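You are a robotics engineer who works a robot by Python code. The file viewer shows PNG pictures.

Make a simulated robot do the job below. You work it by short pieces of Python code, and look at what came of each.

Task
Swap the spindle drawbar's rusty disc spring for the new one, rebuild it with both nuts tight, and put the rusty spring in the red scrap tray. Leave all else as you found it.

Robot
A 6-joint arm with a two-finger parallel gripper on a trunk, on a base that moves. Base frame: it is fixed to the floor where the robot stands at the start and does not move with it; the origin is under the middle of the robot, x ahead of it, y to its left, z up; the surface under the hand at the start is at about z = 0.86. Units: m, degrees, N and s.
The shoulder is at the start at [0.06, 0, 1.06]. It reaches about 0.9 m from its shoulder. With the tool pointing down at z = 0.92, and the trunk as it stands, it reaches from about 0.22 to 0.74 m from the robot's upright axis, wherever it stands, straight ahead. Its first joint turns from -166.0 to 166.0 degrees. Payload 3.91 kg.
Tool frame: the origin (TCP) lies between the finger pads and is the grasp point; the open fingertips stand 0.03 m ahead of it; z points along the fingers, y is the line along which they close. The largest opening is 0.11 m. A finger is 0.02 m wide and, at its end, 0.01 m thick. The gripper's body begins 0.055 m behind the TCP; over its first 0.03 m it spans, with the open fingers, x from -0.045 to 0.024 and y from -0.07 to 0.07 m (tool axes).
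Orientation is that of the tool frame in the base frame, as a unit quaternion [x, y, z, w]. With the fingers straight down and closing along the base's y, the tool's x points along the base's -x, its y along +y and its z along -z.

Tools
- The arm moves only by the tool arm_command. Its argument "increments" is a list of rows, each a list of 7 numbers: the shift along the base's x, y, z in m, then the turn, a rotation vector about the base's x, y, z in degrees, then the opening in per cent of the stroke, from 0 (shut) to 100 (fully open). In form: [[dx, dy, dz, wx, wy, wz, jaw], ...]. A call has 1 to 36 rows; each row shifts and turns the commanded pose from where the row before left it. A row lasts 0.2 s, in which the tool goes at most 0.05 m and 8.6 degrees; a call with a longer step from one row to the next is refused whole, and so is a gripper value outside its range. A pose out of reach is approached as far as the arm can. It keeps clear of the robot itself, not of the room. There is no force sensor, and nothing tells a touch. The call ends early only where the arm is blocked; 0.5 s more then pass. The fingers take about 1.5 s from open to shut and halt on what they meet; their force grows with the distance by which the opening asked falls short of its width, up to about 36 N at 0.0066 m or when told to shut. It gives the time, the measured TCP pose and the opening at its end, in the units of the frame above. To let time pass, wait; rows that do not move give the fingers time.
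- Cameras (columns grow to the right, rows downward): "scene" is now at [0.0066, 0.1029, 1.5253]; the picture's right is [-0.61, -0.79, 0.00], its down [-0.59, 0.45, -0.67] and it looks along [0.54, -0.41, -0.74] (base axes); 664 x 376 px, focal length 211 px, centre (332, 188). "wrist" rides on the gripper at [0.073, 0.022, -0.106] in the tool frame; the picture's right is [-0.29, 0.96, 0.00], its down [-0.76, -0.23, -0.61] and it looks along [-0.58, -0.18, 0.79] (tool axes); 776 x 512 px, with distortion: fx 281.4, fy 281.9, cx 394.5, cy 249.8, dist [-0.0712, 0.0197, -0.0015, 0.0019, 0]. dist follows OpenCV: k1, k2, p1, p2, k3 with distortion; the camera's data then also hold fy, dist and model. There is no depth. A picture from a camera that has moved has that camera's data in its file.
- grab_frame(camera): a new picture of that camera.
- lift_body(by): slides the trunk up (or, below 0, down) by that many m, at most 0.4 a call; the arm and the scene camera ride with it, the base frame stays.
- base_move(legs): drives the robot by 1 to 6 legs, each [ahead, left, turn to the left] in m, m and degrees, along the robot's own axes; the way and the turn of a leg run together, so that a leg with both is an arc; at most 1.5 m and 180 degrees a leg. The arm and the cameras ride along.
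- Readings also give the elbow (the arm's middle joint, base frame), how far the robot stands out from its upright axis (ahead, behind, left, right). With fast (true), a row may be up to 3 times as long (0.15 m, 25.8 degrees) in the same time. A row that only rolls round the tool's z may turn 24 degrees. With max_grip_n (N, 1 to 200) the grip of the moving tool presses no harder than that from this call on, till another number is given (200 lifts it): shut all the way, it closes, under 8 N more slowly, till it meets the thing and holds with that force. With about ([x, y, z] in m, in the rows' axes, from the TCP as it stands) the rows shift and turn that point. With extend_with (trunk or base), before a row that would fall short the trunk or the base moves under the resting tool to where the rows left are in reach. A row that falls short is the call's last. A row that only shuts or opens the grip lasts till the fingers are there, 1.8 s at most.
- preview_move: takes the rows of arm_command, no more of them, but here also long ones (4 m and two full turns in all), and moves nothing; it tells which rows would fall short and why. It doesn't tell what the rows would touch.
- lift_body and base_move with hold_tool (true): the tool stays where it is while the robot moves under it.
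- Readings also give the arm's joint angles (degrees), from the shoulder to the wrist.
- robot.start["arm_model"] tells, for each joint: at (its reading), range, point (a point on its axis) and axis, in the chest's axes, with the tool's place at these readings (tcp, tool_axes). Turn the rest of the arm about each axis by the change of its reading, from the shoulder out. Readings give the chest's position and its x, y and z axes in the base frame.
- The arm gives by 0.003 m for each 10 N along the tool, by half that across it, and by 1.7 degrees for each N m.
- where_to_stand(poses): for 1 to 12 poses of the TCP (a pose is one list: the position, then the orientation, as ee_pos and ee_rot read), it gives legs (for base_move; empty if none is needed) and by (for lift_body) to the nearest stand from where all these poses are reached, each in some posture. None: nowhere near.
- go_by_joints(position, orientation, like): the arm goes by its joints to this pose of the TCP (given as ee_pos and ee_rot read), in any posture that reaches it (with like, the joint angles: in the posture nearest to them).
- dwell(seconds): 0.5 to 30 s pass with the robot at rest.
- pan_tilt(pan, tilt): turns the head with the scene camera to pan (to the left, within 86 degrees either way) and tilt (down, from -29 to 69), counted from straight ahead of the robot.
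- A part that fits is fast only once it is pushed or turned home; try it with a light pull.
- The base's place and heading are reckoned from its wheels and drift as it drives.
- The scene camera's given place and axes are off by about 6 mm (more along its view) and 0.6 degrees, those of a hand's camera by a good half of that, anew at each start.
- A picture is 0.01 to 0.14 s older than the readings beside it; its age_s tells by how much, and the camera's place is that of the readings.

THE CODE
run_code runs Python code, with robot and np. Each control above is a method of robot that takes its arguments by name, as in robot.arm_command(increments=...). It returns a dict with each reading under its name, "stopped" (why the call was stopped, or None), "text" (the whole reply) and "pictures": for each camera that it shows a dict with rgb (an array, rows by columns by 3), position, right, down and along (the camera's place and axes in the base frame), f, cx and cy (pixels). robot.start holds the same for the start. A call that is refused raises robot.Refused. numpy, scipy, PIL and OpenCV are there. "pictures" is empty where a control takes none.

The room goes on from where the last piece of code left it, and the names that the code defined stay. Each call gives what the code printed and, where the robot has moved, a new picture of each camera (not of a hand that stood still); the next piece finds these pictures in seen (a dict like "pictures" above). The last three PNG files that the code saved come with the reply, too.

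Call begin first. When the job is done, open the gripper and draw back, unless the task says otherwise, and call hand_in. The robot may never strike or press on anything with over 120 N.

Request:
begin()

```text
The code runs in /workdir/runs/start0.
t: 0.0
ee_pos: [0.4325, -0.0147, 1.1759]
ee_rot: [0.0, 1.0, 0.0, 0.0]
width: 0.1102
joint angles: [2.3, 10.6, 0.0, 81.5, 0.0, 87.9, -2.3]
elbow: [0.0977, -0.0015, 1.4246]
trunk travel left (down, up): [-0.5, 0.09]
robot x, y, heading: [-0.003, 0.0038, 0.1]
stands out: [0.477, 0.296, 0.296, 0.296]
chest position: [0.0012, 0.0002, 1.0592]
chest axes: [[1.0, 0.0, -0.0004], [0.0, 1.0, -0.0004], [0.0004, 0.0004, 1.0]]
head pan, tilt: [-37.4, 47.6]
at 0 s; pictures: scene, wrist
```

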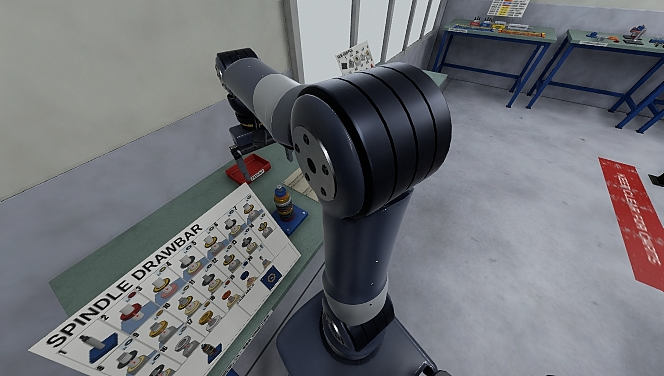

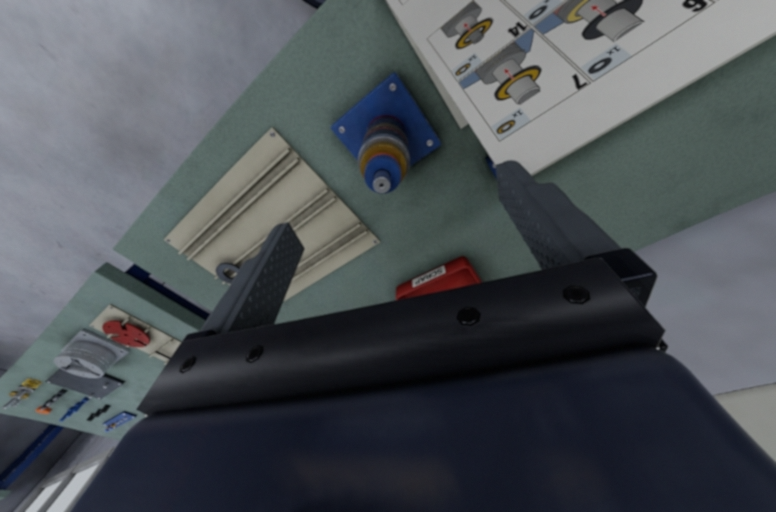

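```python
import json
for k,v in robot.start.items():
    if k=='pictures':
        for c,p in v.items():
            print(c,{kk:(vv if kk!='rgb' else vv.shape) for kk,vv in p.items()})
    else: print(k,v)
print([m for m in dir(robot) if not m.startswith('_')])
import os; print(os.getcwd(), os.listdir('.'))
```

```text
stopped None
text t: 0.0
ee_pos: [0.4325, -0.0147, 1.1759]
ee_rot: [0.0, 1.0, 0.0, 0.0]
width: 0.1102
joint angles: [2.3, 10.6, 0.0, 81.5, 0.0, 87.9, -2.3]
elbow: [0.0977, -0.0015, 1.4246]
trunk travel left (down, up): [-0.5, 0.09]
robot x, y, heading: [-0.003, 0.0038, 0.1]
stands out: [0.477, 0.296, 0.296, 0.296]
chest position: [0.0012, 0.0002, 1.0592]
chest axes: [[1.0, 0.0, -0.0004], [0.0, 1.0, -0.0004], [0.0004, 0.0004, 1.0]]
head pan, tilt: [-37.4, 47.6]
t 0.0
ee_pos [0.4325, -0.0147, 1.1759]
ee_rot [0.0, 1.0, 0.0, 0.0]
width 0.1102
joint angles [2.3, 10.6, 0.0, 81.5, 0.0, 87.9, -2.3]
elbow [0.0977, -0.0015, 1.4246]
trunk travel left (down, up) [-0.5, 0.09]
robot x, y, heading [-0.003, 0.0038, 0.1]
stands out [0.477, 0.296, 0.296, 0.296]
chest position [0.0012, 0.0002, 1.0592]
chest axes [[1.0, 0.0, -0.0004], [0.0, 1.0, -0.0004], [0.0004, 0.0004, 1.0]]
head pan, tilt [-37.4, 47.6]
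scene {'position': array([0.0066, 0.1029, 1.5253]), 'right': array([-6.077e-01, -7.942e-01,  5.000e-04]), 'down': array([-0.5866,  0.4484, -0.6744]), 'along': array([ 0.5353, -0.4102, -0.7384]), 'f': 210.7, 'cx': 332.0, 'cy': 188.0, 'age_s': 0.039, 'rgb': (376, 664, 3)}
wrist {'position': array([0.3602, 0.0075, 1.2826]), 'right': array([ 2.904e-01,  9.569e-01, -1.000e-04]), 'down': array([ 0.7598, -0.2305,  0.608 ]), 'along': array([ 0.5817, -0.1766, -0.794 ]), 'f': 281.4, 'cx': 394.5, 'cy': 249.8, 'fy': 281.9, 'dist': array([-0.0712,  0.0197, -0.0015,  0.0019,  0.    ]), 'model': 'radial', 'age_s': 0.019, 'rgb': (512, 776, 3)}
arm_model {'at': [2.3, 10.58, 0.0, 81.47, 0.0, 87.95, -2.3], 'range': [[-164.0, 164.0], [-84.0, 118.0], [0.0, 0.0], [2.0, 152.0], [-164.0, 164.0], [-115.0, 115.0], [-172.0, 172.0]], 'point': [[0.0597, -0.0004, -0.1654], [0.0596, -0.0004, 0.0002], [0.0796, -0.0013, 0.1075], [0.0968, -0.0021, 0.3635], [0.2031, -0.0063, 0.3297], [0.4312, -0.0155, 0.3216], [0.4313, -0.0154, 0.2516]], 'axis': [[0.0004, 0.0004, -1.0], [0.0401, 0.9992, 0.0004], [0.0, 0.0, 0.0], [0.0401, 0.9992, 0.0004], [0.9986, -0.04, -0.0354], [0.0401, 0.9992, 0.0004], [0.0005, 0.0004, -1.0]], 'slides': [False, False, False, False, False, False, False], 'tcp': [0.4313, -0.0154, 0.1166], 'tool_axes': [[-1.0, -0.0001, -0.0005], [-0.0001, 1.0, 0.0004], [0.0005, 0.0004, -1.0]]}
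['Refused', 'start']
/workdir/runs/start0 ['now.json', '.link', '.new', '.mark', '.shown', 'printed.txt', 'pics']
at 0 s; pictures: none, as the robot has not moved
```

```python
from PIL import Image
import cv2
from scipy.spatial.transform import Rotation as Rot
def save(img,name,scale=1,box=None):
    im=Image.fromarray(np.asarray(img).astype(np.uint8))
    if box is not None: im=im.crop(box)
    if scale!=1: im=im.resize((int(im.width*scale),int(im.height*scale)),Image.LANCZOS)
    im.save(name)
r=robot.pan_tilt(pan=25,tilt=52)
print(r['text'])
p=robot.grab_frame(camera='scene')
print(p.keys())
pic=p['pictures']['scene']
save(pic['rgb'],'a.png',2.5)
```

```text
t: 1.7
ee_pos: [0.4323, -0.015, 1.1756]
ee_rot: [0.0, 1.0, -0.001, 0.0]
width: 0.1102
joint angles: [2.3, 10.6, 0.0, 81.5, 0.0, 87.9, -2.3]
elbow: [0.0972, -0.0024, 1.4238]
trunk travel left (down, up): [-0.5, 0.09]
robot x, y, heading: [-0.003, 0.0038, 0.1]
stands out: [0.477, 0.296, 0.296, 0.296]
chest position: [0.0012, 0.0003, 1.0592]
chest axes: [[1.0, 0.0, -0.0004], [0.0, 1.0, -0.0004], [0.0004, 0.0004, 1.0]]
head pan, tilt: [25.0, 51.9]
dict_keys(['stopped', 'text', 'taken', 'pictures'])
at 2 s; pictures: scene, wrist, a.png
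```

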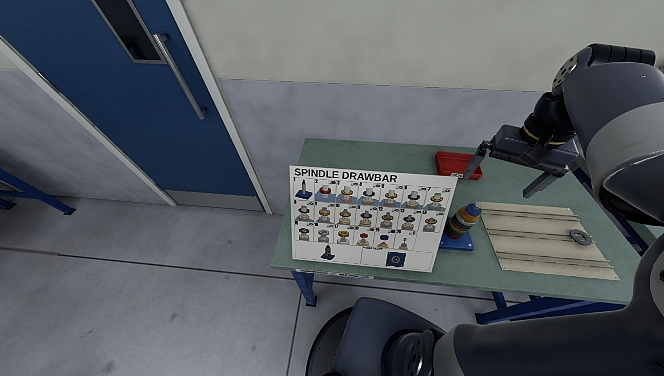

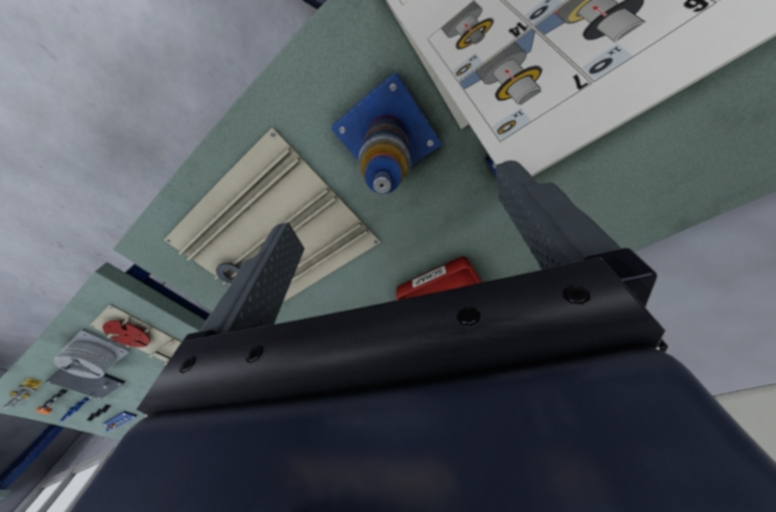

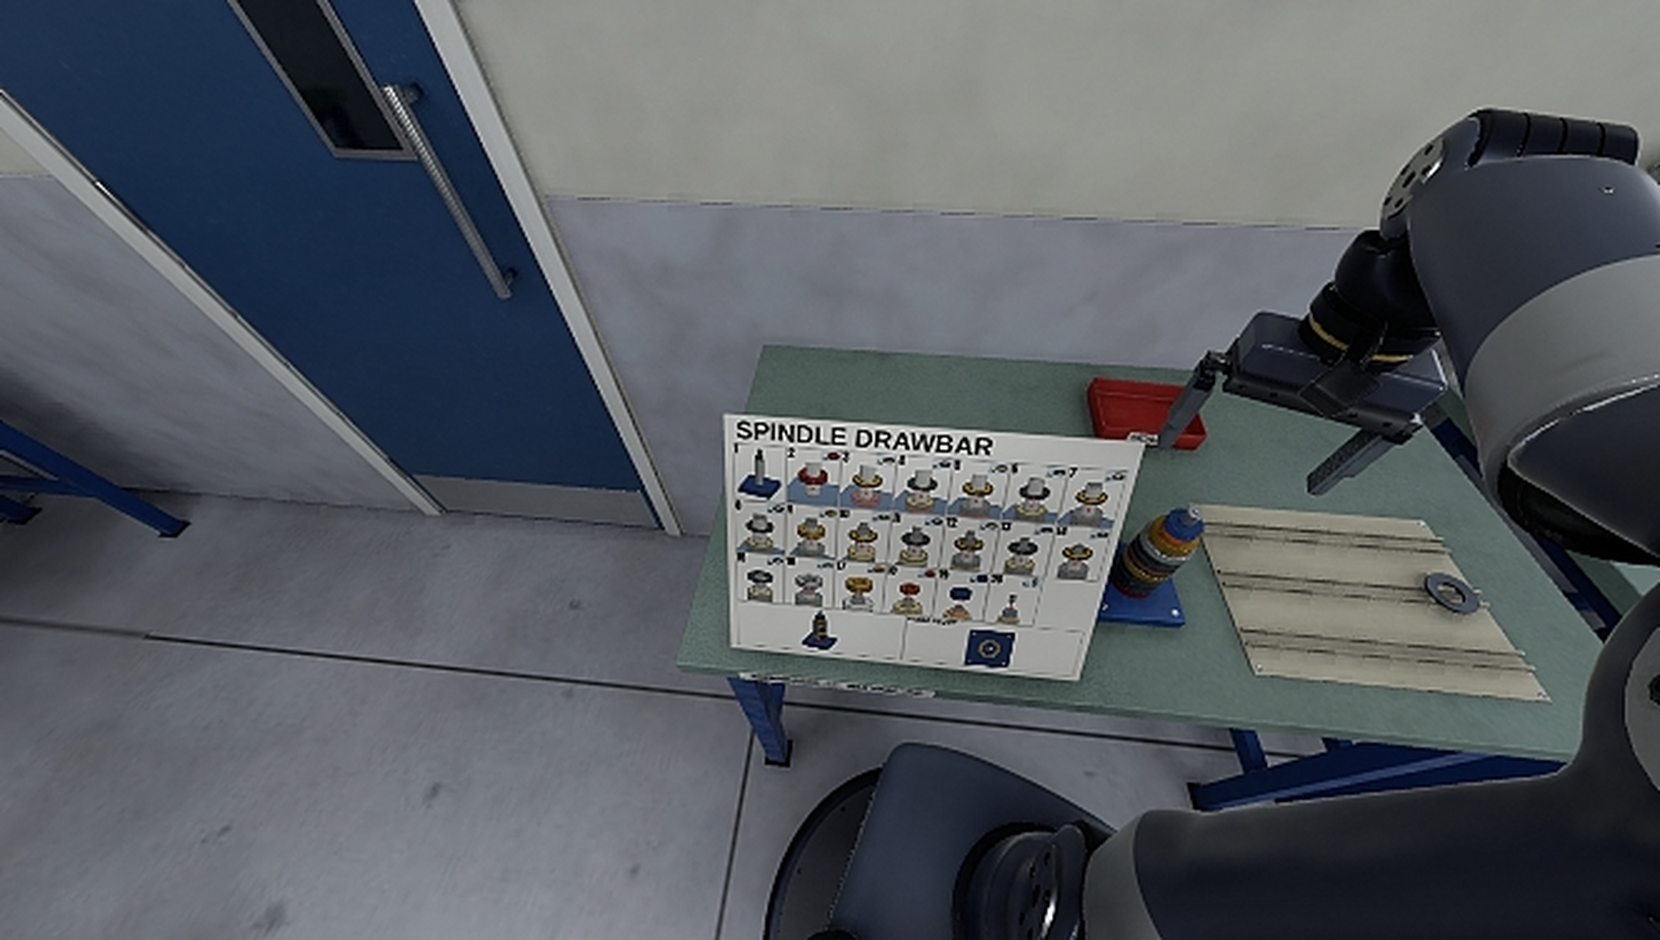

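```python
def ray(pic,u,v):
    if 'dist' in pic:
        K=np.array([[pic['f'],0,pic['cx']],[0,pic['fy'],pic['cy']],[0,0,1]])
        x,y=cv2.undistortPointsIter(np.array([[[u,v]]],float),K,np.array(pic['dist']),None,None,(3,100,1e-9))[0,0]
    else:
        x=(u-pic['cx'])/pic['f']; y=(v-pic['cy'])/pic['f']
    d=pic['along']+x*pic['right']+y*pic['down']
    return np.array(pic['position']),d/np.linalg.norm(d)
def onz(pic,u,v,z):
    o,d=ray(pic,u,v); return o+d*(z-o[2])/d[2]
def proj(pic,P):
    P=np.atleast_2d(P)-pic['position']
    X=np.stack([P@pic['right'],P@pic['down'],P@pic['along']],1)
    if 'dist' in pic:
        K=np.array([[pic['f'],0,pic['cx']],[0,pic['fy'],pic['cy']],[0,0,1]])
        return cv2.projectPoints(X,np.zeros(3),np.zeros(3),K,np.array(pic['dist']))[0][:,0]
    return np.stack([pic['cx']+pic['f']*X[:,0]/X[:,2],pic['cy']+pic['f']*X[:,1]/X[:,2]],1)
def tri(obs):
    A=np.zeros((3,3));b=np.zeros(3)
    for pic,u,v in obs:
        o,d=ray(pic,u,v);M=np.eye(3)-np.outer(d,d);A+=M;b+=M@o
    P=np.linalg.solve(A,b)
    return P,[np.round(proj(pic,P)[0]-(u,v),1) for pic,u,v in obs]
np.set_printoptions(precision=4,suppress=True,linewidth=160)
S1=pic; W0=robot.start['pictures']['wrist']; S0=robot.start['pictures']['scene']
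print('spindle top',tri([(S1,477,205),(W0,381,184),(S0,280,188)]))
print('manual TR',tri([(S1,457.5,177),(W0,521,175),(S0,245,182)]))
for n,(u,v) in dict(BL=(292,258.5),BR=(432,272),benchFL=(271,265),benchF2=(625,304),benchBL=(305,138),trayFL=(502,270),trayFR=(619,280),trayBL=(477,202),trayBR=(570,208),new=(580,237),red=(458,165),plateFR=(473,250)).items():
    print(n,onz(S1,u,v,0.86))
print(tri([(S1,619,280),(W0,165,240)]))
print(tri([(S1,502,270),(W0,273,128)]))
print(tri([(S1,580,237),(W0,228,271)]))
```

```text
spindle top (array([ 0.4617, -0.037 ,  1.0393]), [array([-0. ,  1.3]), array([-0.6,  0.3]), array([-0.9, -0.6])])
manual TR (array([0.4352, 0.0543, 1.1417]), [array([0.7, 0.4]), array([-1.1,  0.4]), array([-0.9,  0.2])])
BL [0.1712 0.3998 0.86  ]
BR [ 0.3151 -0.0062  0.86  ]
benchFL [0.1264 0.4479 0.86  ]
benchF2 [ 0.453  -0.5055  0.86  ]
benchBL [0.7051 0.6552 0.86  ]
trayFL [ 0.4113 -0.1985  0.86  ]
trayFR [ 0.5255 -0.5117  0.86  ]
trayBL [ 0.6506 -0.12    0.86  ]
trayBR [ 0.7669 -0.4328  0.86  ]
new [ 0.6427 -0.4392  0.86  ]
red [ 0.8264 -0.0377  0.86  ]
plateFR [ 0.4419 -0.1154  0.86  ]
(array([ 0.5183, -0.501 ,  0.8662]), [array([-1.5,  0.2]), array([-1.2,  1.2])])
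(array([ 0.4049, -0.1892,  0.8703]), [array([-1.2, -0.4]), array([-2.1,  0.4])])
(array([ 0.5997, -0.3948,  0.9013]), [array([-1.8,  0.3]), array([-1.5,  1.6])])
at 2 s; pictures: none, as the robot has not moved
```

```python
ST={'pos':np.array(r['ee_pos']),'rot':Rot.from_quat(r['ee_rot']),'jaw':100,'last':r}
def upd(r):
    ST['last']=r; ST['pos']=np.array(r['ee_pos']); ST['rot']=Rot.from_quat(r['ee_rot'])
    if r.get('stopped'): print('STOPPED:',r['stopped'])
    return r
def brief(r=None):
    r=r or ST['last']
    print('t',r['t'],'pos',r['ee_pos'],'rot',r['ee_rot'],'w',r['width'],'J',r['joint angles'])
def rows_to(p0,R0,p1,R1,jaw,step=0.04,astep=8.0):
    dp=np.array(p1)-p0; rv=(R1*R0.inv()).as_rotvec(degrees=True)
    n=max(1,int(np.ceil(max(np.linalg.norm(dp)/step,np.linalg.norm(rv)/astep))))
    return [list(dp/n)+list(rv/n)+[jaw] for _ in range(n)]
def send(rows,**kw):
    for i in range(0,len(rows),36):
        r=upd(robot.arm_command(increments=[[float(x) for x in q] for q in rows[i:i+36]],**kw))
        if r.get('stopped'): break
    return r
def move(p=None,R=None,jaw=None,step=0.04,astep=8.0,**kw):
    if jaw is not None: ST['jaw']=jaw
    p=ST['pos'] if p is None else p; R=ST['rot'] if R is None else R
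    return send(rows_to(ST['pos'],ST['rot'],p,R,ST['jaw'],step,astep),**kw)
def grab(c='wrist'):
    return robot.grab_frame(camera=c)['pictures'][c]
r=move(ST['pos']+[0,-0.02,0.10]); brief()
print(r['text'])
print(r['pictures'].keys())
r=upd(robot.base_move(legs=[[-0.38,0.05,0]])); print(r['text'])
```

```text
t 2.7 pos [0.4326, -0.034, 1.2753] rot [0.0, 1.0, 0.0, 0.0] w 0.1102 J [5.3, 11.1, 0.0, 64.0, 0.0, 104.9, -5.3]
t: 2.7
ee_pos: [0.4326, -0.034, 1.2753]
ee_rot: [0.0, 1.0, 0.0, 0.0]
width: 0.1102
joint angles: [5.3, 11.1, 0.0, 64.0, 0.0, 104.9, -5.3]
elbow: [0.1021, -0.0051, 1.4247]
joints allow a turn about the tool's z of: [170.0, -160.0]
trunk travel left (down, up): [-0.5, 0.09]
robot x, y, heading: [-0.003, 0.0038, 0.1]
stands out: [0.477, 0.296, 0.296, 0.296]
chest position: [0.0012, 0.0002, 1.0592]
chest axes: [[1.0, 0.0, -0.0004], [0.0, 1.0, -0.0004], [0.0004, 0.0004, 1.0]]
head pan, tilt: [25.0, 51.9]
dict_keys([])
t: 5.2
ee_pos: [0.0453, 0.0184, 1.2747]
ee_rot: [-0.001, 1.0, 0.0, -0.001]
width: 0.1102
joint angles: [5.3, 11.1, 0.0, 64.1, 0.0, 104.8, -5.3]
elbow: [-0.2886, 0.0478, 1.4214]
trunk travel left (down, up): [-0.5, 0.09]
robot x, y, heading: [-0.39, 0.0538, 0.3]
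stands out: [0.478, 0.296, 0.296, 0.296]
chest position: [-0.3876, 0.0522, 1.0591]
chest axes: [[1.0, 0.0021, -0.0008], [-0.0021, 1.0, -0.0004], [0.0008, 0.0004, 1.0]]
head pan, tilt: [25.0, 51.9]
at 5 s; pictures: scene, wrist
```

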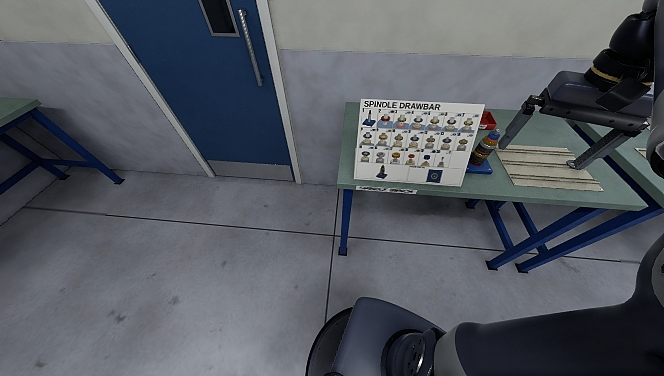

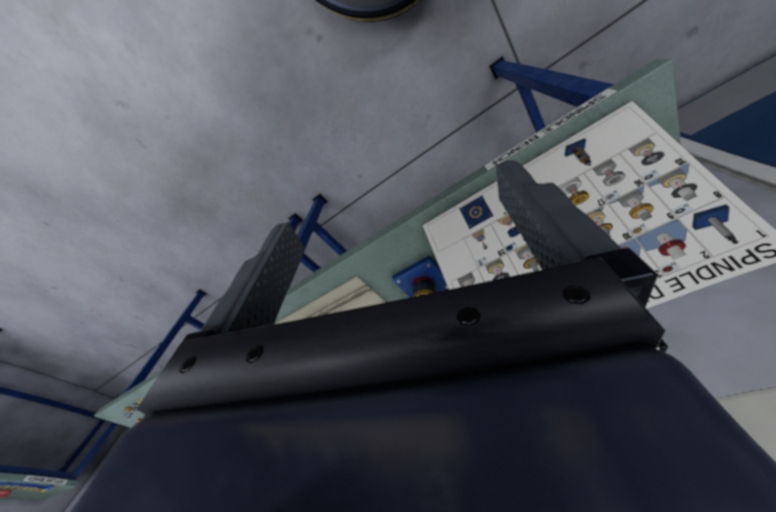

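```python
# wrist cam in tool frame from the readings
W=grab(); 
def cam_in_tool(W,pos,R):
    Rc=np.stack([W['right'],W['down'],W['along']],1)
    return R.inv().apply(W['position']-pos), R.inv().as_matrix()@Rc
CP,CR=cam_in_tool(W,ST['pos'],ST['rot']); print(CP,CR)
def frame(z,xh):
    z=np.array(z,float);z/=np.linalg.norm(z);x=np.array(xh,float);x-=z*(x@z);x/=np.linalg.norm(x)
    return Rot.from_matrix(np.stack([x,np.cross(z,x),z],1))
def lookpose(T,R,dist,uv=(394,130)):
    d=np.array([(uv[0]-394.5)/281.4,(uv[1]-249.8)/281.9,1]);d/=np.linalg.norm(d)
    dw=R.apply(CR@d); c=np.array(T)-dw*dist
    return c-R.apply(CP)
BL=np.array([0.1712,0.3998,0.86]);BR=np.array([0.3151,-0.0062,0.86]);TR=np.array([0.4352,0.0543,1.1417])
mu=(BR-BL);mv=TR-BR;mn=np.cross(mu,mv);mn/=np.linalg.norm(mn);print(mn)
Tc=BL+mu/2+mv/2
R=frame(-mn+np.array([0,0,0.15]),[0,0,-1])
p=lookpose(Tc,R,0.29,(394,150)); print(p, (p-Tc)@mn)
rows=rows_to(ST['pos'],ST['rot'],p,R,100)
print(robot.preview_move(increments=[[float(x) for x in q] for q in rows])['text'])
```

```text
[ 0.0732  0.0228 -0.106 ] [[-0.2895 -0.7601 -0.5818]
 [ 0.9572 -0.2299 -0.1757]
 [-0.0002 -0.6078  0.7941]]
[-0.8518 -0.3019  0.428 ]
[0.1456 0.1748 1.0392] 0.16646533216802487
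would fall short: row 8, 9, 10 (row 8: the arm can't take that pose from this posture; short by 0.015 m and 4.0 degrees; another posture of the arm reaches the last pose; with extend_with the robot looks for a place from which the rows are in reach)
at 5 s; pictures: scene, wrist
```

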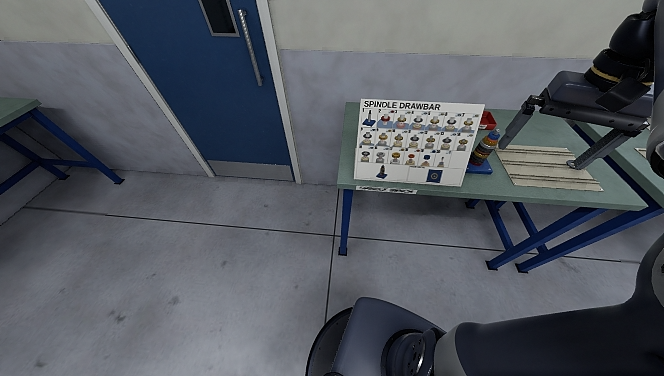

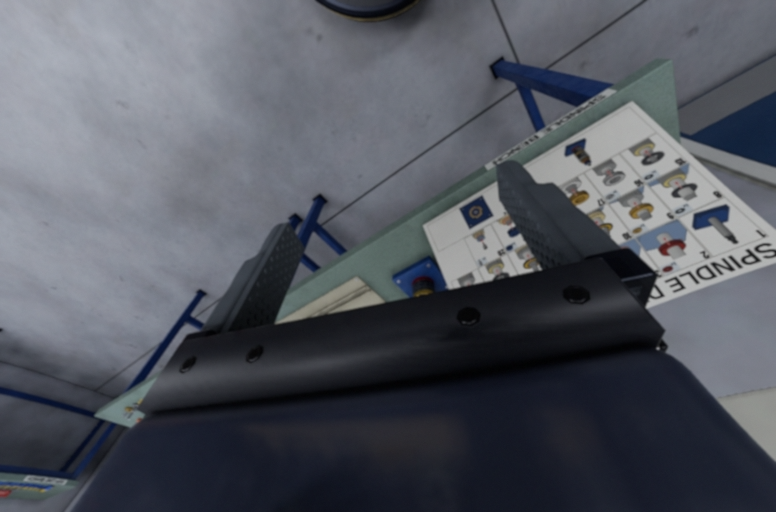

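```python
def prev(p,R,p0=None,R0=None):
    rows=rows_to(ST['pos'] if p0 is None else p0,ST['rot'] if R0 is None else R0,p,R,100,step=0.05,astep=8.5)
    return robot.preview_move(increments=[[float(x) for x in q] for q in rows[:36]])['text']
def dirv(yaw,pitch):
    y,pp=np.radians([yaw,pitch]); return np.array([np.cos(y)*np.cos(pp),np.sin(y)*np.cos(pp),-np.sin(pp)])
R=frame(dirv(19,48),[0,0,-1])
p=lookpose(Tc,R,0.29,(394,150)); print(p, (p-Tc)@mn)
t=prev(p,R);print(t)
if 'short' not in t or 'no row' in t:
    move(p,R);brief()
```

```text
[0.186  0.1903 1.119 ] 0.1615126404822031
every row is in reach
t 7.5 pos [0.1847, 0.1898, 1.1184] rot [-0.155, 0.921, 0.06, 0.352] w 0.1102 J [-13.5, 18.7, 0.0, 91.2, 7.8, 28.5, -10.9]
at 8 s; pictures: scene, wrist
```

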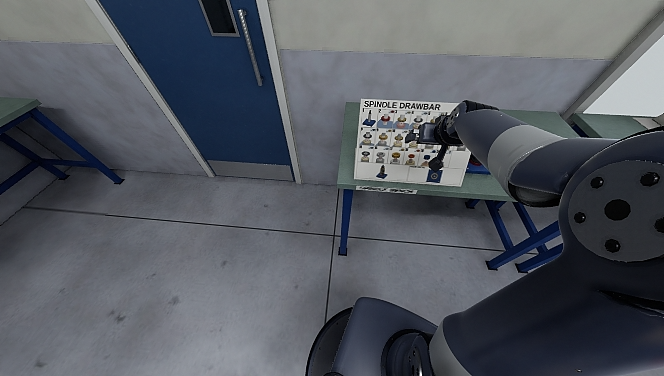

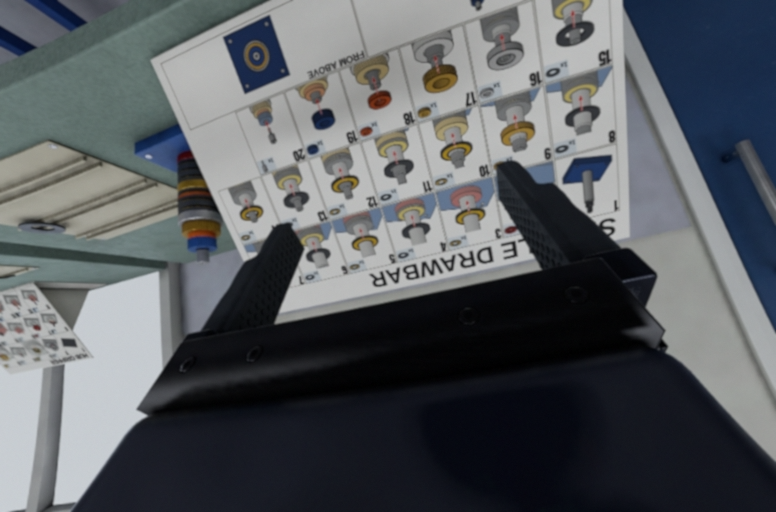

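```python
W1=seen['wrist'];S2=seen['scene']
print(tri([(W1,151,62),(S2,461,186),(S1,432,272)]))
print(tri([(W1,630,237),(S2,360,98.5),(S1,289.5,165.5)]))
print(tri([(S2,485,103.5),(S1,457.5,177),(W0,521,175)]))
print(tri([(S2,354,180),(S1,292,258.5)]))
def rect(pic,O,eu,ev,w,h,res):
    uu,vv=np.meshgrid(np.arange(0,w,res),np.arange(0,h,res))
    P=O+uu.reshape(-1,1)*eu+vv.reshape(-1,1)*ev
    q=proj(pic,P).reshape(uu.shape+(2,)).astype(np.float32)
    return cv2.remap(pic['rgb'],q[...,0],q[...,1],cv2.INTER_CUBIC)
eu=mu/np.linalg.norm(mu); ev=-mv/np.linalg.norm(mv); TL=BL+mv
save(rect(W1,TL-0.02*eu-0.02*ev,eu,ev,0.48,0.35,0.0003),'a.png')
```

```text
(array([ 0.3137, -0.0051,  0.8604]), [array([2. , 5.4]), array([-0.3,  0.9]), array([-0.4,  0.3])])
(array([0.305 , 0.4486, 1.129 ]), [array([-5.2,  1.8]), array([ 0.1, -0.1]), array([-1.9,  0.7])])
(array([0.4365, 0.055 , 1.1394]), [array([-0.2, -0.4]), array([-0. ,  0.5]), array([-1.3,  0.5])])
(array([0.1715, 0.3978, 0.8557]), [array([-0.6, -0.5]), array([0.8, 0.7])])
at 8 s; pictures: a.png
```

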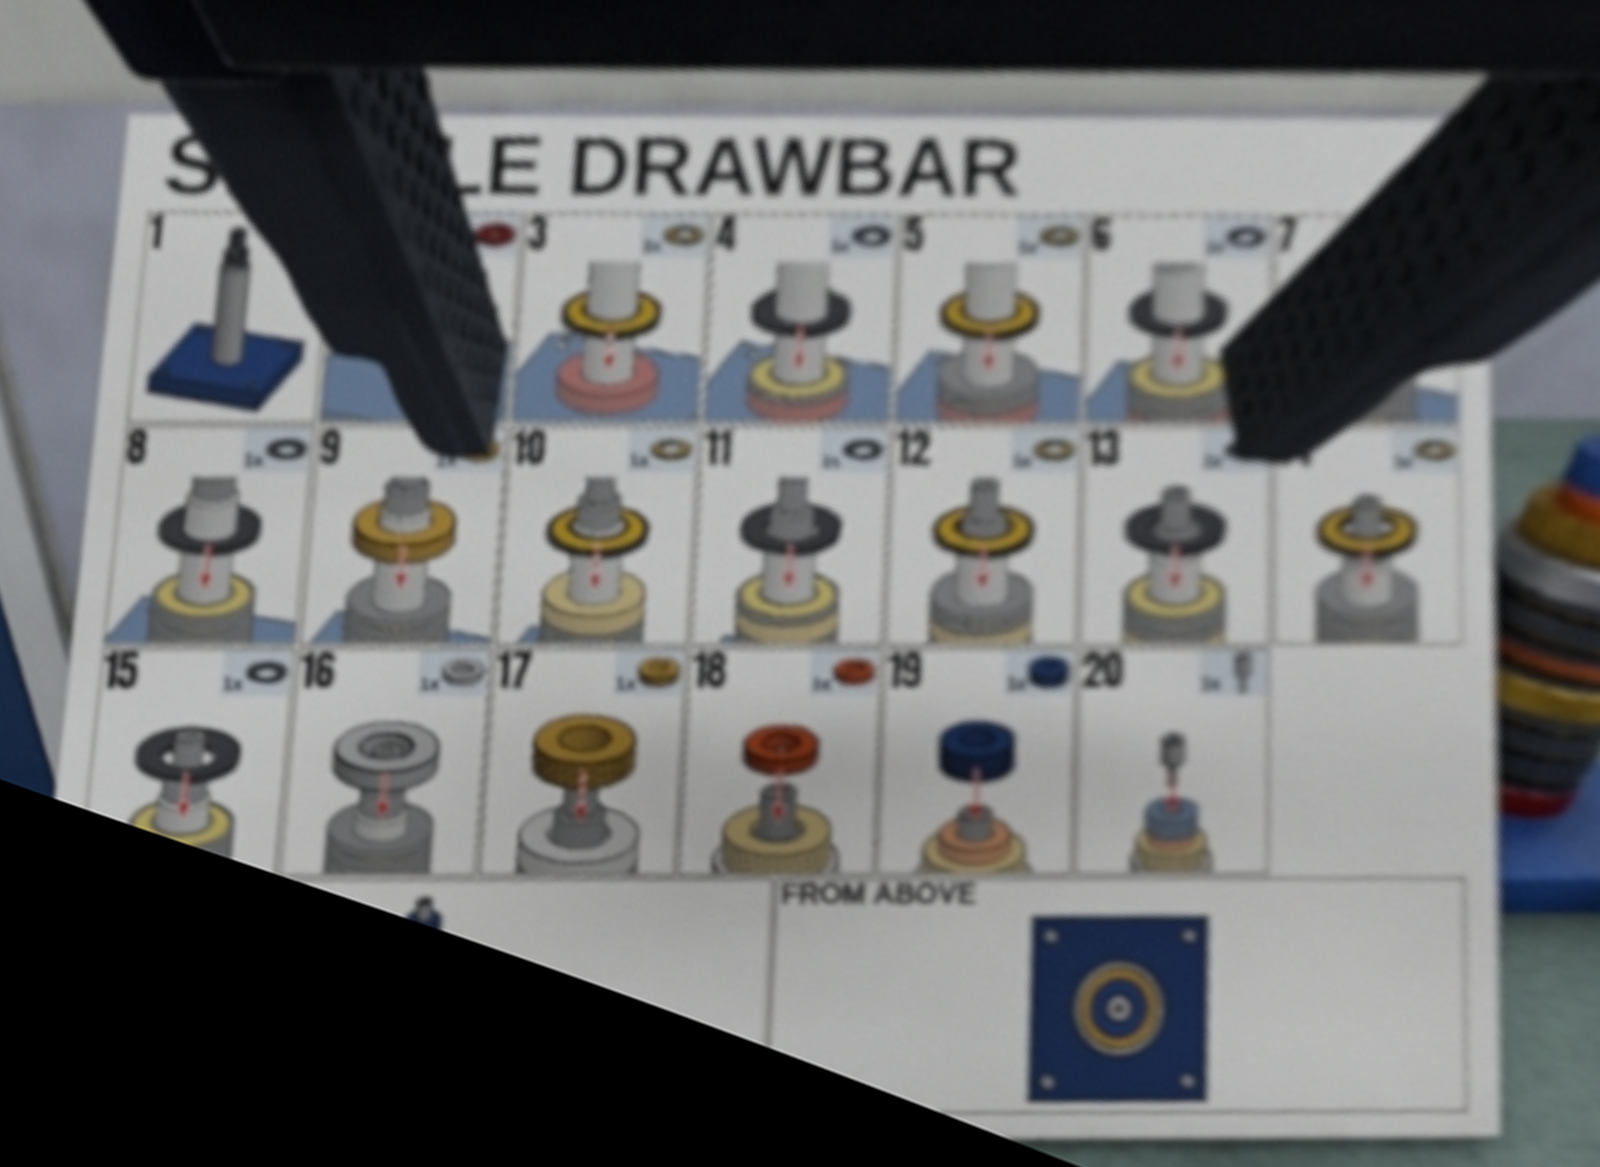

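```python
def mpt(u,v): return TL+u*eu+v*ev   # m from top-left
R=frame(dirv(19,42),[0,0,-1])
outs=[]
for i,(u,v) in enumerate([(0.28,0.20),(0.13,0.22)]):
    T=mpt(u,v)
    p=lookpose(T,R,0.195,(400,140)); tip=p+R.apply([0,0,0.03]); print('tip clearance',(tip-T)@mn, 'cam z',(p+R.apply(CP))[2])
    t=prev(p,R);print(t)
    if t.startswith('every'):
        move(p,R);brief()
        Wm=grab(); outs.append(Wm)
        save(rect(Wm,mpt(u-0.13,v-0.08),eu,ev,0.26,0.18,0.00017),'m%d.png'%i)
```

```text
tip clearance 0.04346406633715452 cam z 1.0471827434824719
every row is in reach
t 9.5 pos [0.2671, 0.1327, 1.0332] rot [-0.149, 0.901, 0.067, 0.402] w 0.1102 J [-4.0, 35.0, 0.0, 87.5, 47.7, 14.9, -56.7]
tip clearance 0.04346406633715449 cam z 1.0291338700585853
every row is in reach
t 11.8 pos [0.2097, 0.2683, 1.0084] rot [-0.15, 0.901, 0.068, 0.401] w 0.1102 J [-23.0, 34.2, 0.0, 93.9, -39.3, 4.9, 42.1]
at 12 s; pictures: scene, wrist, m0.png, m1.png
```

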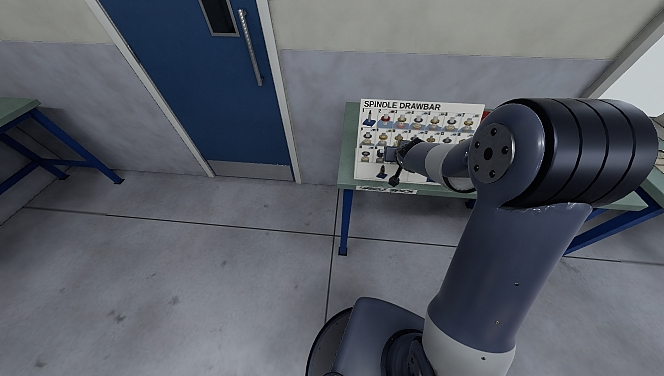

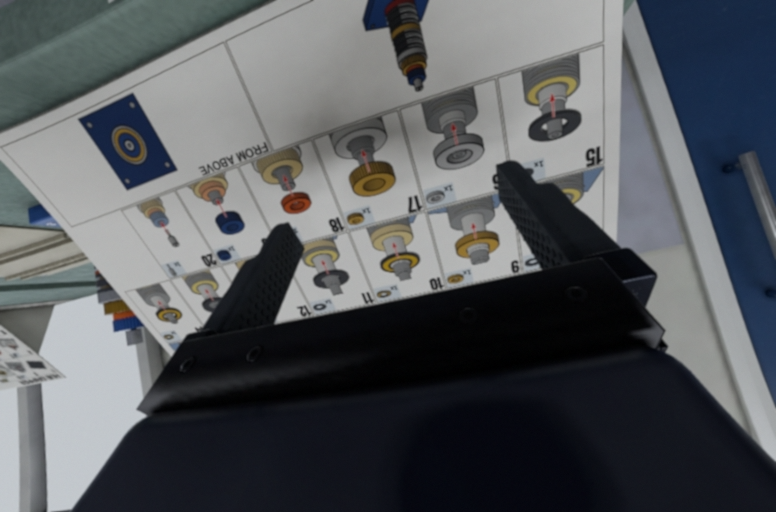

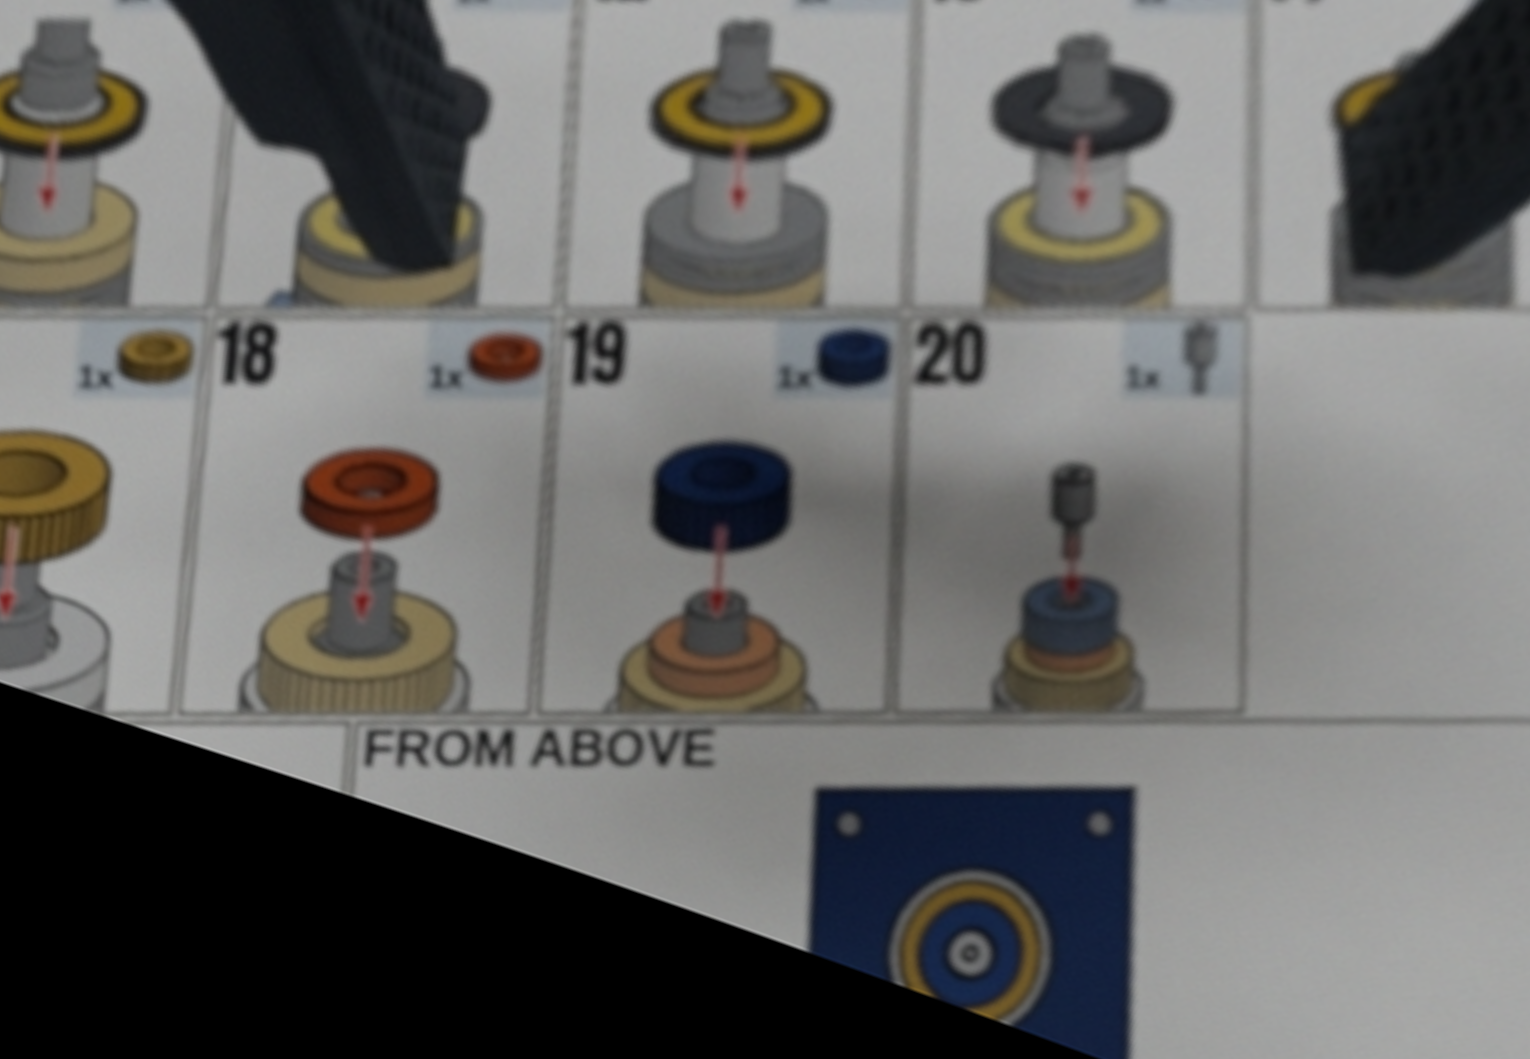

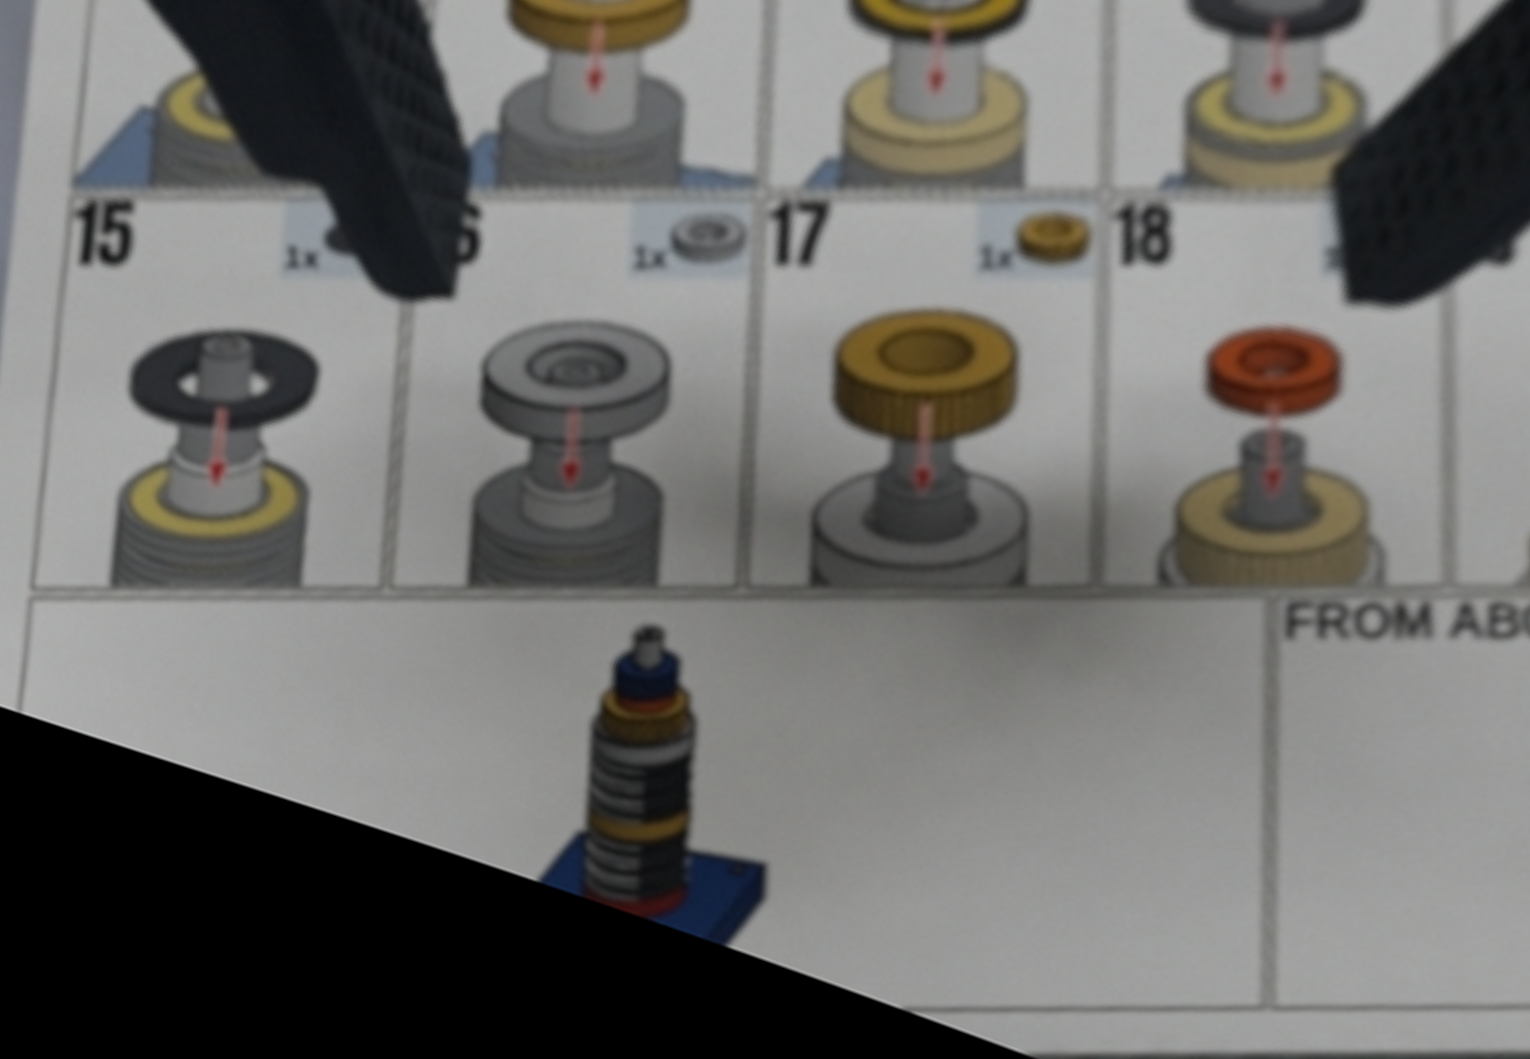

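```python
move(ST['pos']+[-0.08,-0.08,0.10],frame(dirv(10,60),[0,0,-1]));brief()
Rdown=Rot.from_quat([0,1,0,0])
move(np.array([0.05,0.05,1.27]),Rdown);brief()
EA=np.array([0.942,0.335,0]);EA/=np.linalg.norm(EA);EB=np.array([-EA[1],EA[0],0]);EZ=np.array([0,0,1.])
def ab(a,b,z): return a*EA+b*EB+z*EZ
def toab(P): return np.array([P@EA,P@EB,P[2]])
def base_to(x,y,h):
    cx,cy,ch=ST['last']['robot x, y, heading']
    d=Rot.from_euler('z',-ch,degrees=True).apply([x-cx,y-cy,0])
    legs=[[float(d[0]),float(d[1]),0.0]]
    if abs(h-ch)>0.5: legs.append([0.0,0.0,float(h-ch)])
    r=upd(robot.base_move(legs=legs)); print(r['text'])
g=ab(-0.22,-0.27,0); print(g)
base_to(g[0],g[1],19.5)
upd(robot.pan_tilt(pan=-5,tilt=45));
```

```text
t 14.0 pos [0.1272, 0.1888, 1.1109] rot [-0.086, 0.962, 0.018, 0.26] w 0.1102 J [-18.7, 14.6, 0.0, 93.1, -7.1, 42.6, 12.5]
t 15.7 pos [0.0512, 0.0503, 1.2719] rot [-0.001, 1.0, 0.004, 0.001] w 0.1102 J [0.5, 11.8, 0.0, 63.9, 0.5, 104.3, -0.4]
[-0.1168 -0.3281  0.    ]
t: 19.5
ee_pos: [0.3068, -0.1909, 1.2704]
ee_rot: [-0.165, 0.986, 0.004, -0.001]
width: 0.1102
joint angles: [0.5, 11.9, 0.0, 63.8, 0.4, 104.4, -0.3]
elbow: [-0.0111, -0.299, 1.4205]
trunk travel left (down, up): [-0.5, 0.09]
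robot x, y, heading: [-0.1113, -0.3325, 18.9]
stands out: [0.484, 0.296, 0.296, 0.296]
chest position: [-0.1089, -0.3332, 1.0605]
chest axes: [[0.9462, 0.3236, -0.0004], [-0.3236, 0.9462, -0.0004], [0.0003, 0.0005, 1.0]]
head pan, tilt: [25.0, 51.9]
at 21 s; pictures: scene, wrist
```

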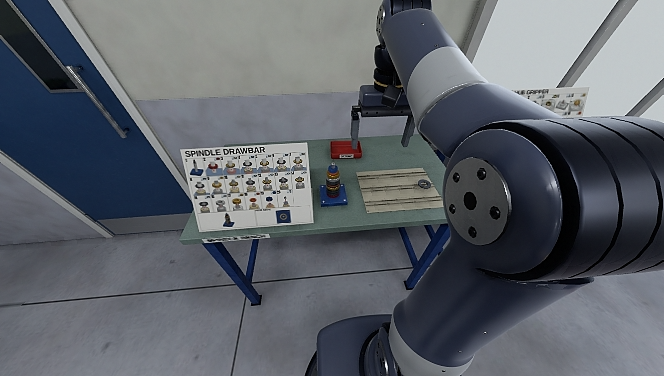

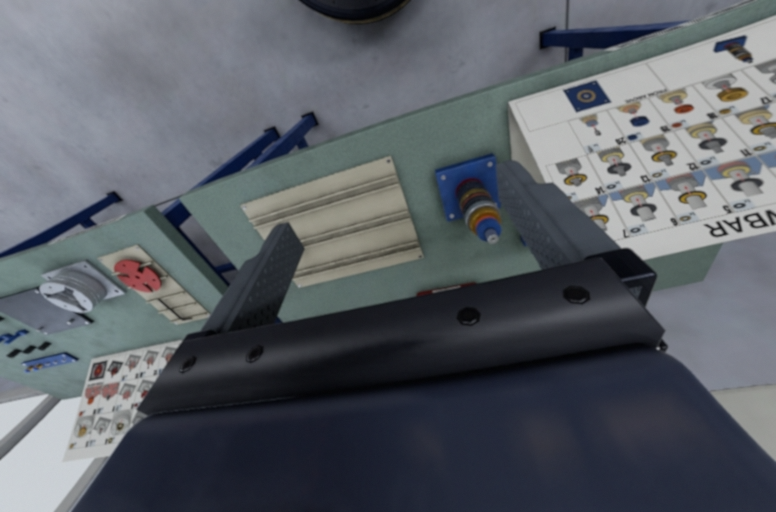

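```python
S3=seen['scene'];W3=seen['wrist']
P,e=tri([(S3,333.5,166),(W3,492,238)]);print(P,toab(P),e)
P2,e=tri([(S3,313,222),(W3,510,101)]);print(P2,toab(P2),e)
SP=np.array([P[0],P[1],0])
R=frame(dirv(19.5+15,45),[0,0,-1])
T=SP+[0,0,0.96]
p=lookpose(T,R,0.23,(394,190)); print(toab(p),toab(p+R.apply(CP)),toab(p+R.apply([0,0.065,0.03])),toab(p+R.apply([0,-0.065,0.03])))
t=prev(p,R);print(t)
```

```text
[ 0.4635 -0.0434  1.0367] [ 0.4222 -0.1962  1.0367] [array([-0.8, -0.8]), array([-2.5, -1.6])]
[ 0.3021 -0.0065  0.888 ] [ 0.2824 -0.1073  0.888 ] [array([-0.4, -0.2]), array([-0.9, -0.3])]
[ 0.3365 -0.2127  1.0168] [ 0.2082 -0.2233  1.04  ] [ 0.3403 -0.1445  0.9956] [ 0.3738 -0.2701  0.9956]
every row is in reach
at 21 s; pictures: scene, wrist
```

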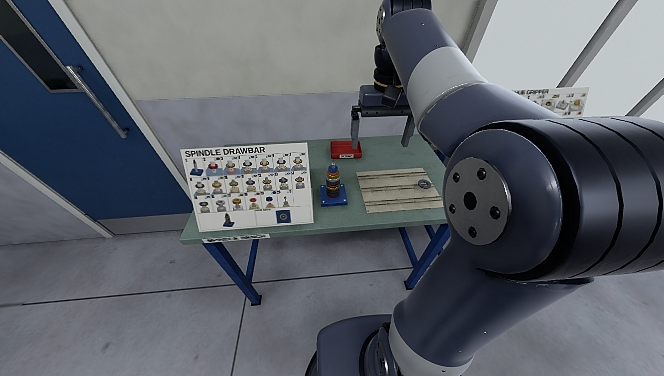

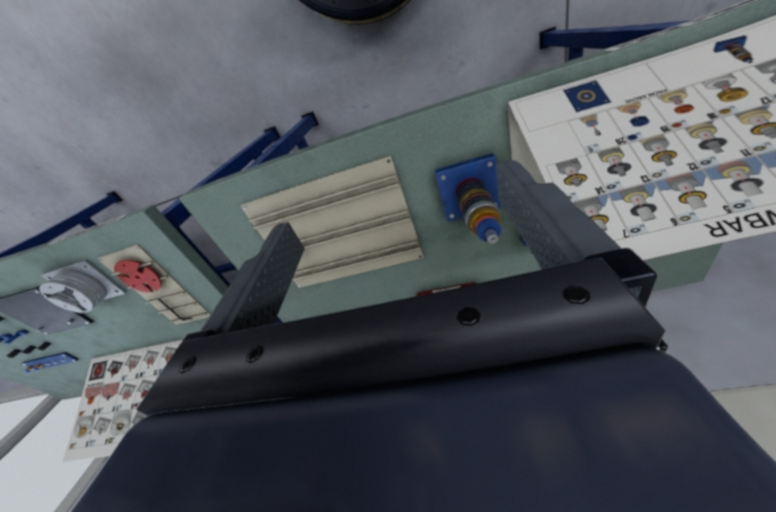

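```python
move(p+ab(-0.03,-0.02,0.10),R);brief()
move(p+ab(0,-0.01,0),R);brief()
W4=grab()
def sideview(pic,C,z0,z1,half=0.06,res=0.00015):
    d=np.array([C[0],C[1],0])-pic['position'];d[2]=0;d/=np.linalg.norm(d)
    e=np.array([d[1],-d[0],0])
    return rect(pic,np.array([C[0],C[1],z1])-e*half,e,-EZ,2*half,z1-z0,res)
save(sideview(W4,SP,0.84,1.06,0.08,0.00018),'a.png')
```

```text
t 23.1 pos [0.364, -0.1157, 1.116] rot [-0.274, 0.883, 0.112, 0.366] w 0.1102 J [-2.3, 8.4, 0.0, 105.3, 23.7, 23.8, -31.5]
t 24.2 pos [0.3944, -0.0968, 1.0188] rot [-0.274, 0.883, 0.112, 0.366] w 0.1102 J [-3.5, 23.5, 0.0, 107.3, 60.4, 9.8, -68.8]
at 24 s; pictures: scene, wrist, a.png
```

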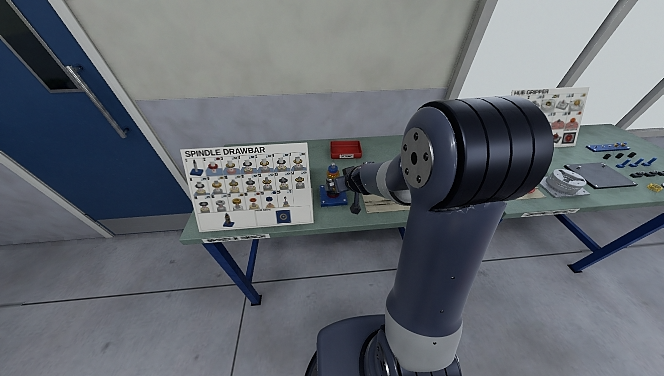

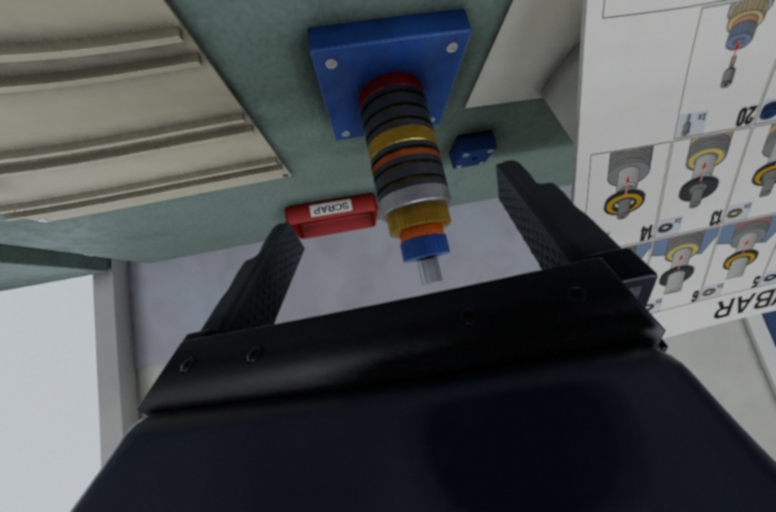

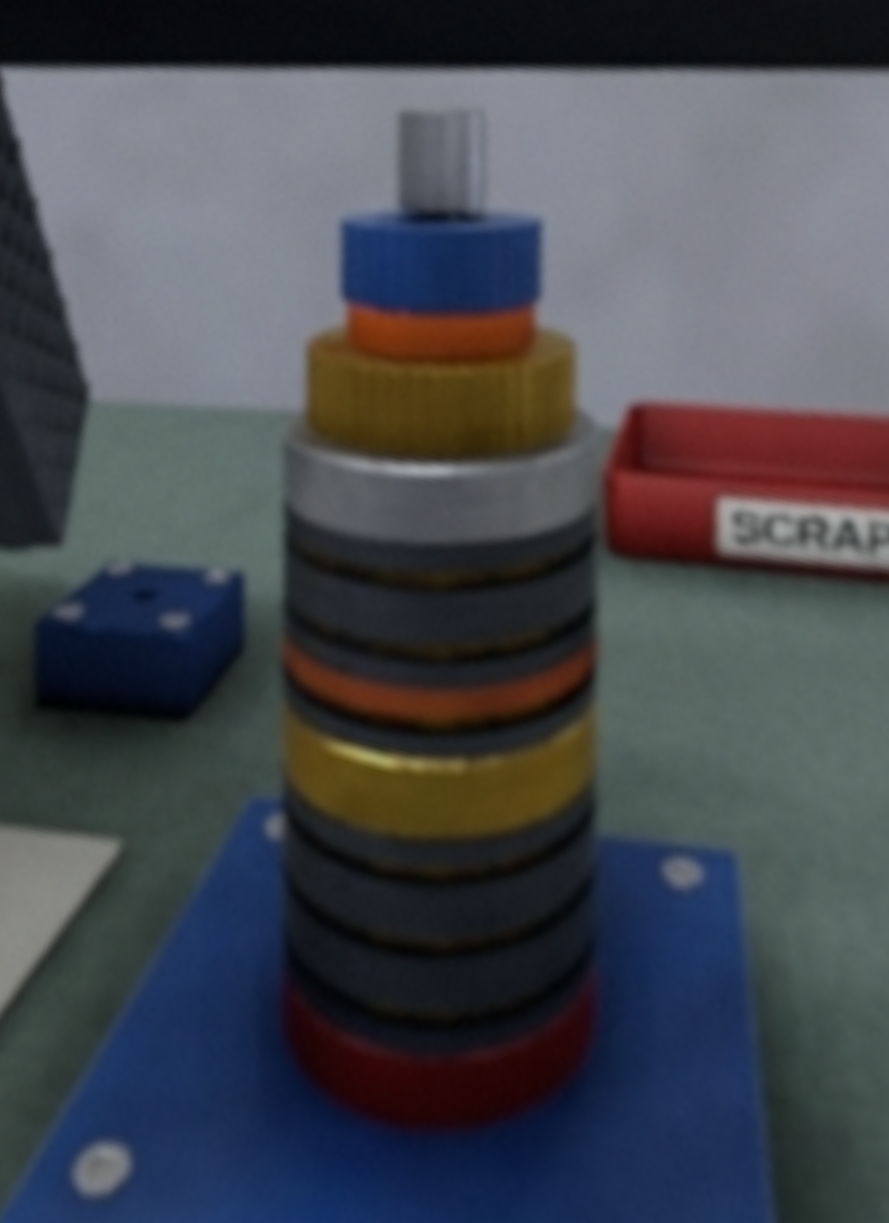

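```python
move(ST['pos']+ab(-0.04,-0.03,0.10),R);brief()
def Rz(yaw):  # tool down; yaw 0 = camera toward -a (robot), fingers closing along b
    return Rot.from_euler('z',19.58+yaw,degrees=True)*Rdown
move(ab(0.24,-0.29,1.22),Rz(0));brief()
g=ab(-0.03,-0.37,0)
base_to(g[0],g[1],19.5)
upd(robot.pan_tilt(pan=0,tilt=50));
```

```text
t 25.2 pos [0.367, -0.14, 1.1163] rot [-0.274, 0.882, 0.113, 0.366] w 0.1102 J [2.0, 7.4, 0.0, 106.4, 29.7, 25.6, -39.9]
t 27.0 pos [0.3218, -0.1933, 1.2224] rot [-0.168, 0.986, 0.004, -0.001] w 0.1102 J [1.2, 13.4, 0.0, 70.4, 0.4, 96.3, -1.5]
t: 29.0
ee_pos: [0.5333, -0.2104, 1.2227]
ee_rot: [-0.173, 0.985, 0.004, -0.002]
width: 0.1102
joint angles: [1.2, 13.4, 0.0, 70.4, 0.4, 96.3, -1.6]
elbow: [0.2146, -0.3192, 1.4204]
trunk travel left (down, up): [-0.5, 0.09]
robot x, y, heading: [0.1042, -0.3596, 19.5]
stands out: [0.498, 0.296, 0.296, 0.296]
chest position: [0.1052, -0.3563, 1.0595]
chest axes: [[0.942, 0.3355, -0.0007], [-0.3355, 0.942, -0.0002], [0.0005, 0.0004, 1.0]]
head pan, tilt: [-5.1, 45.0]
at 30 s; pictures: scene, wrist
```

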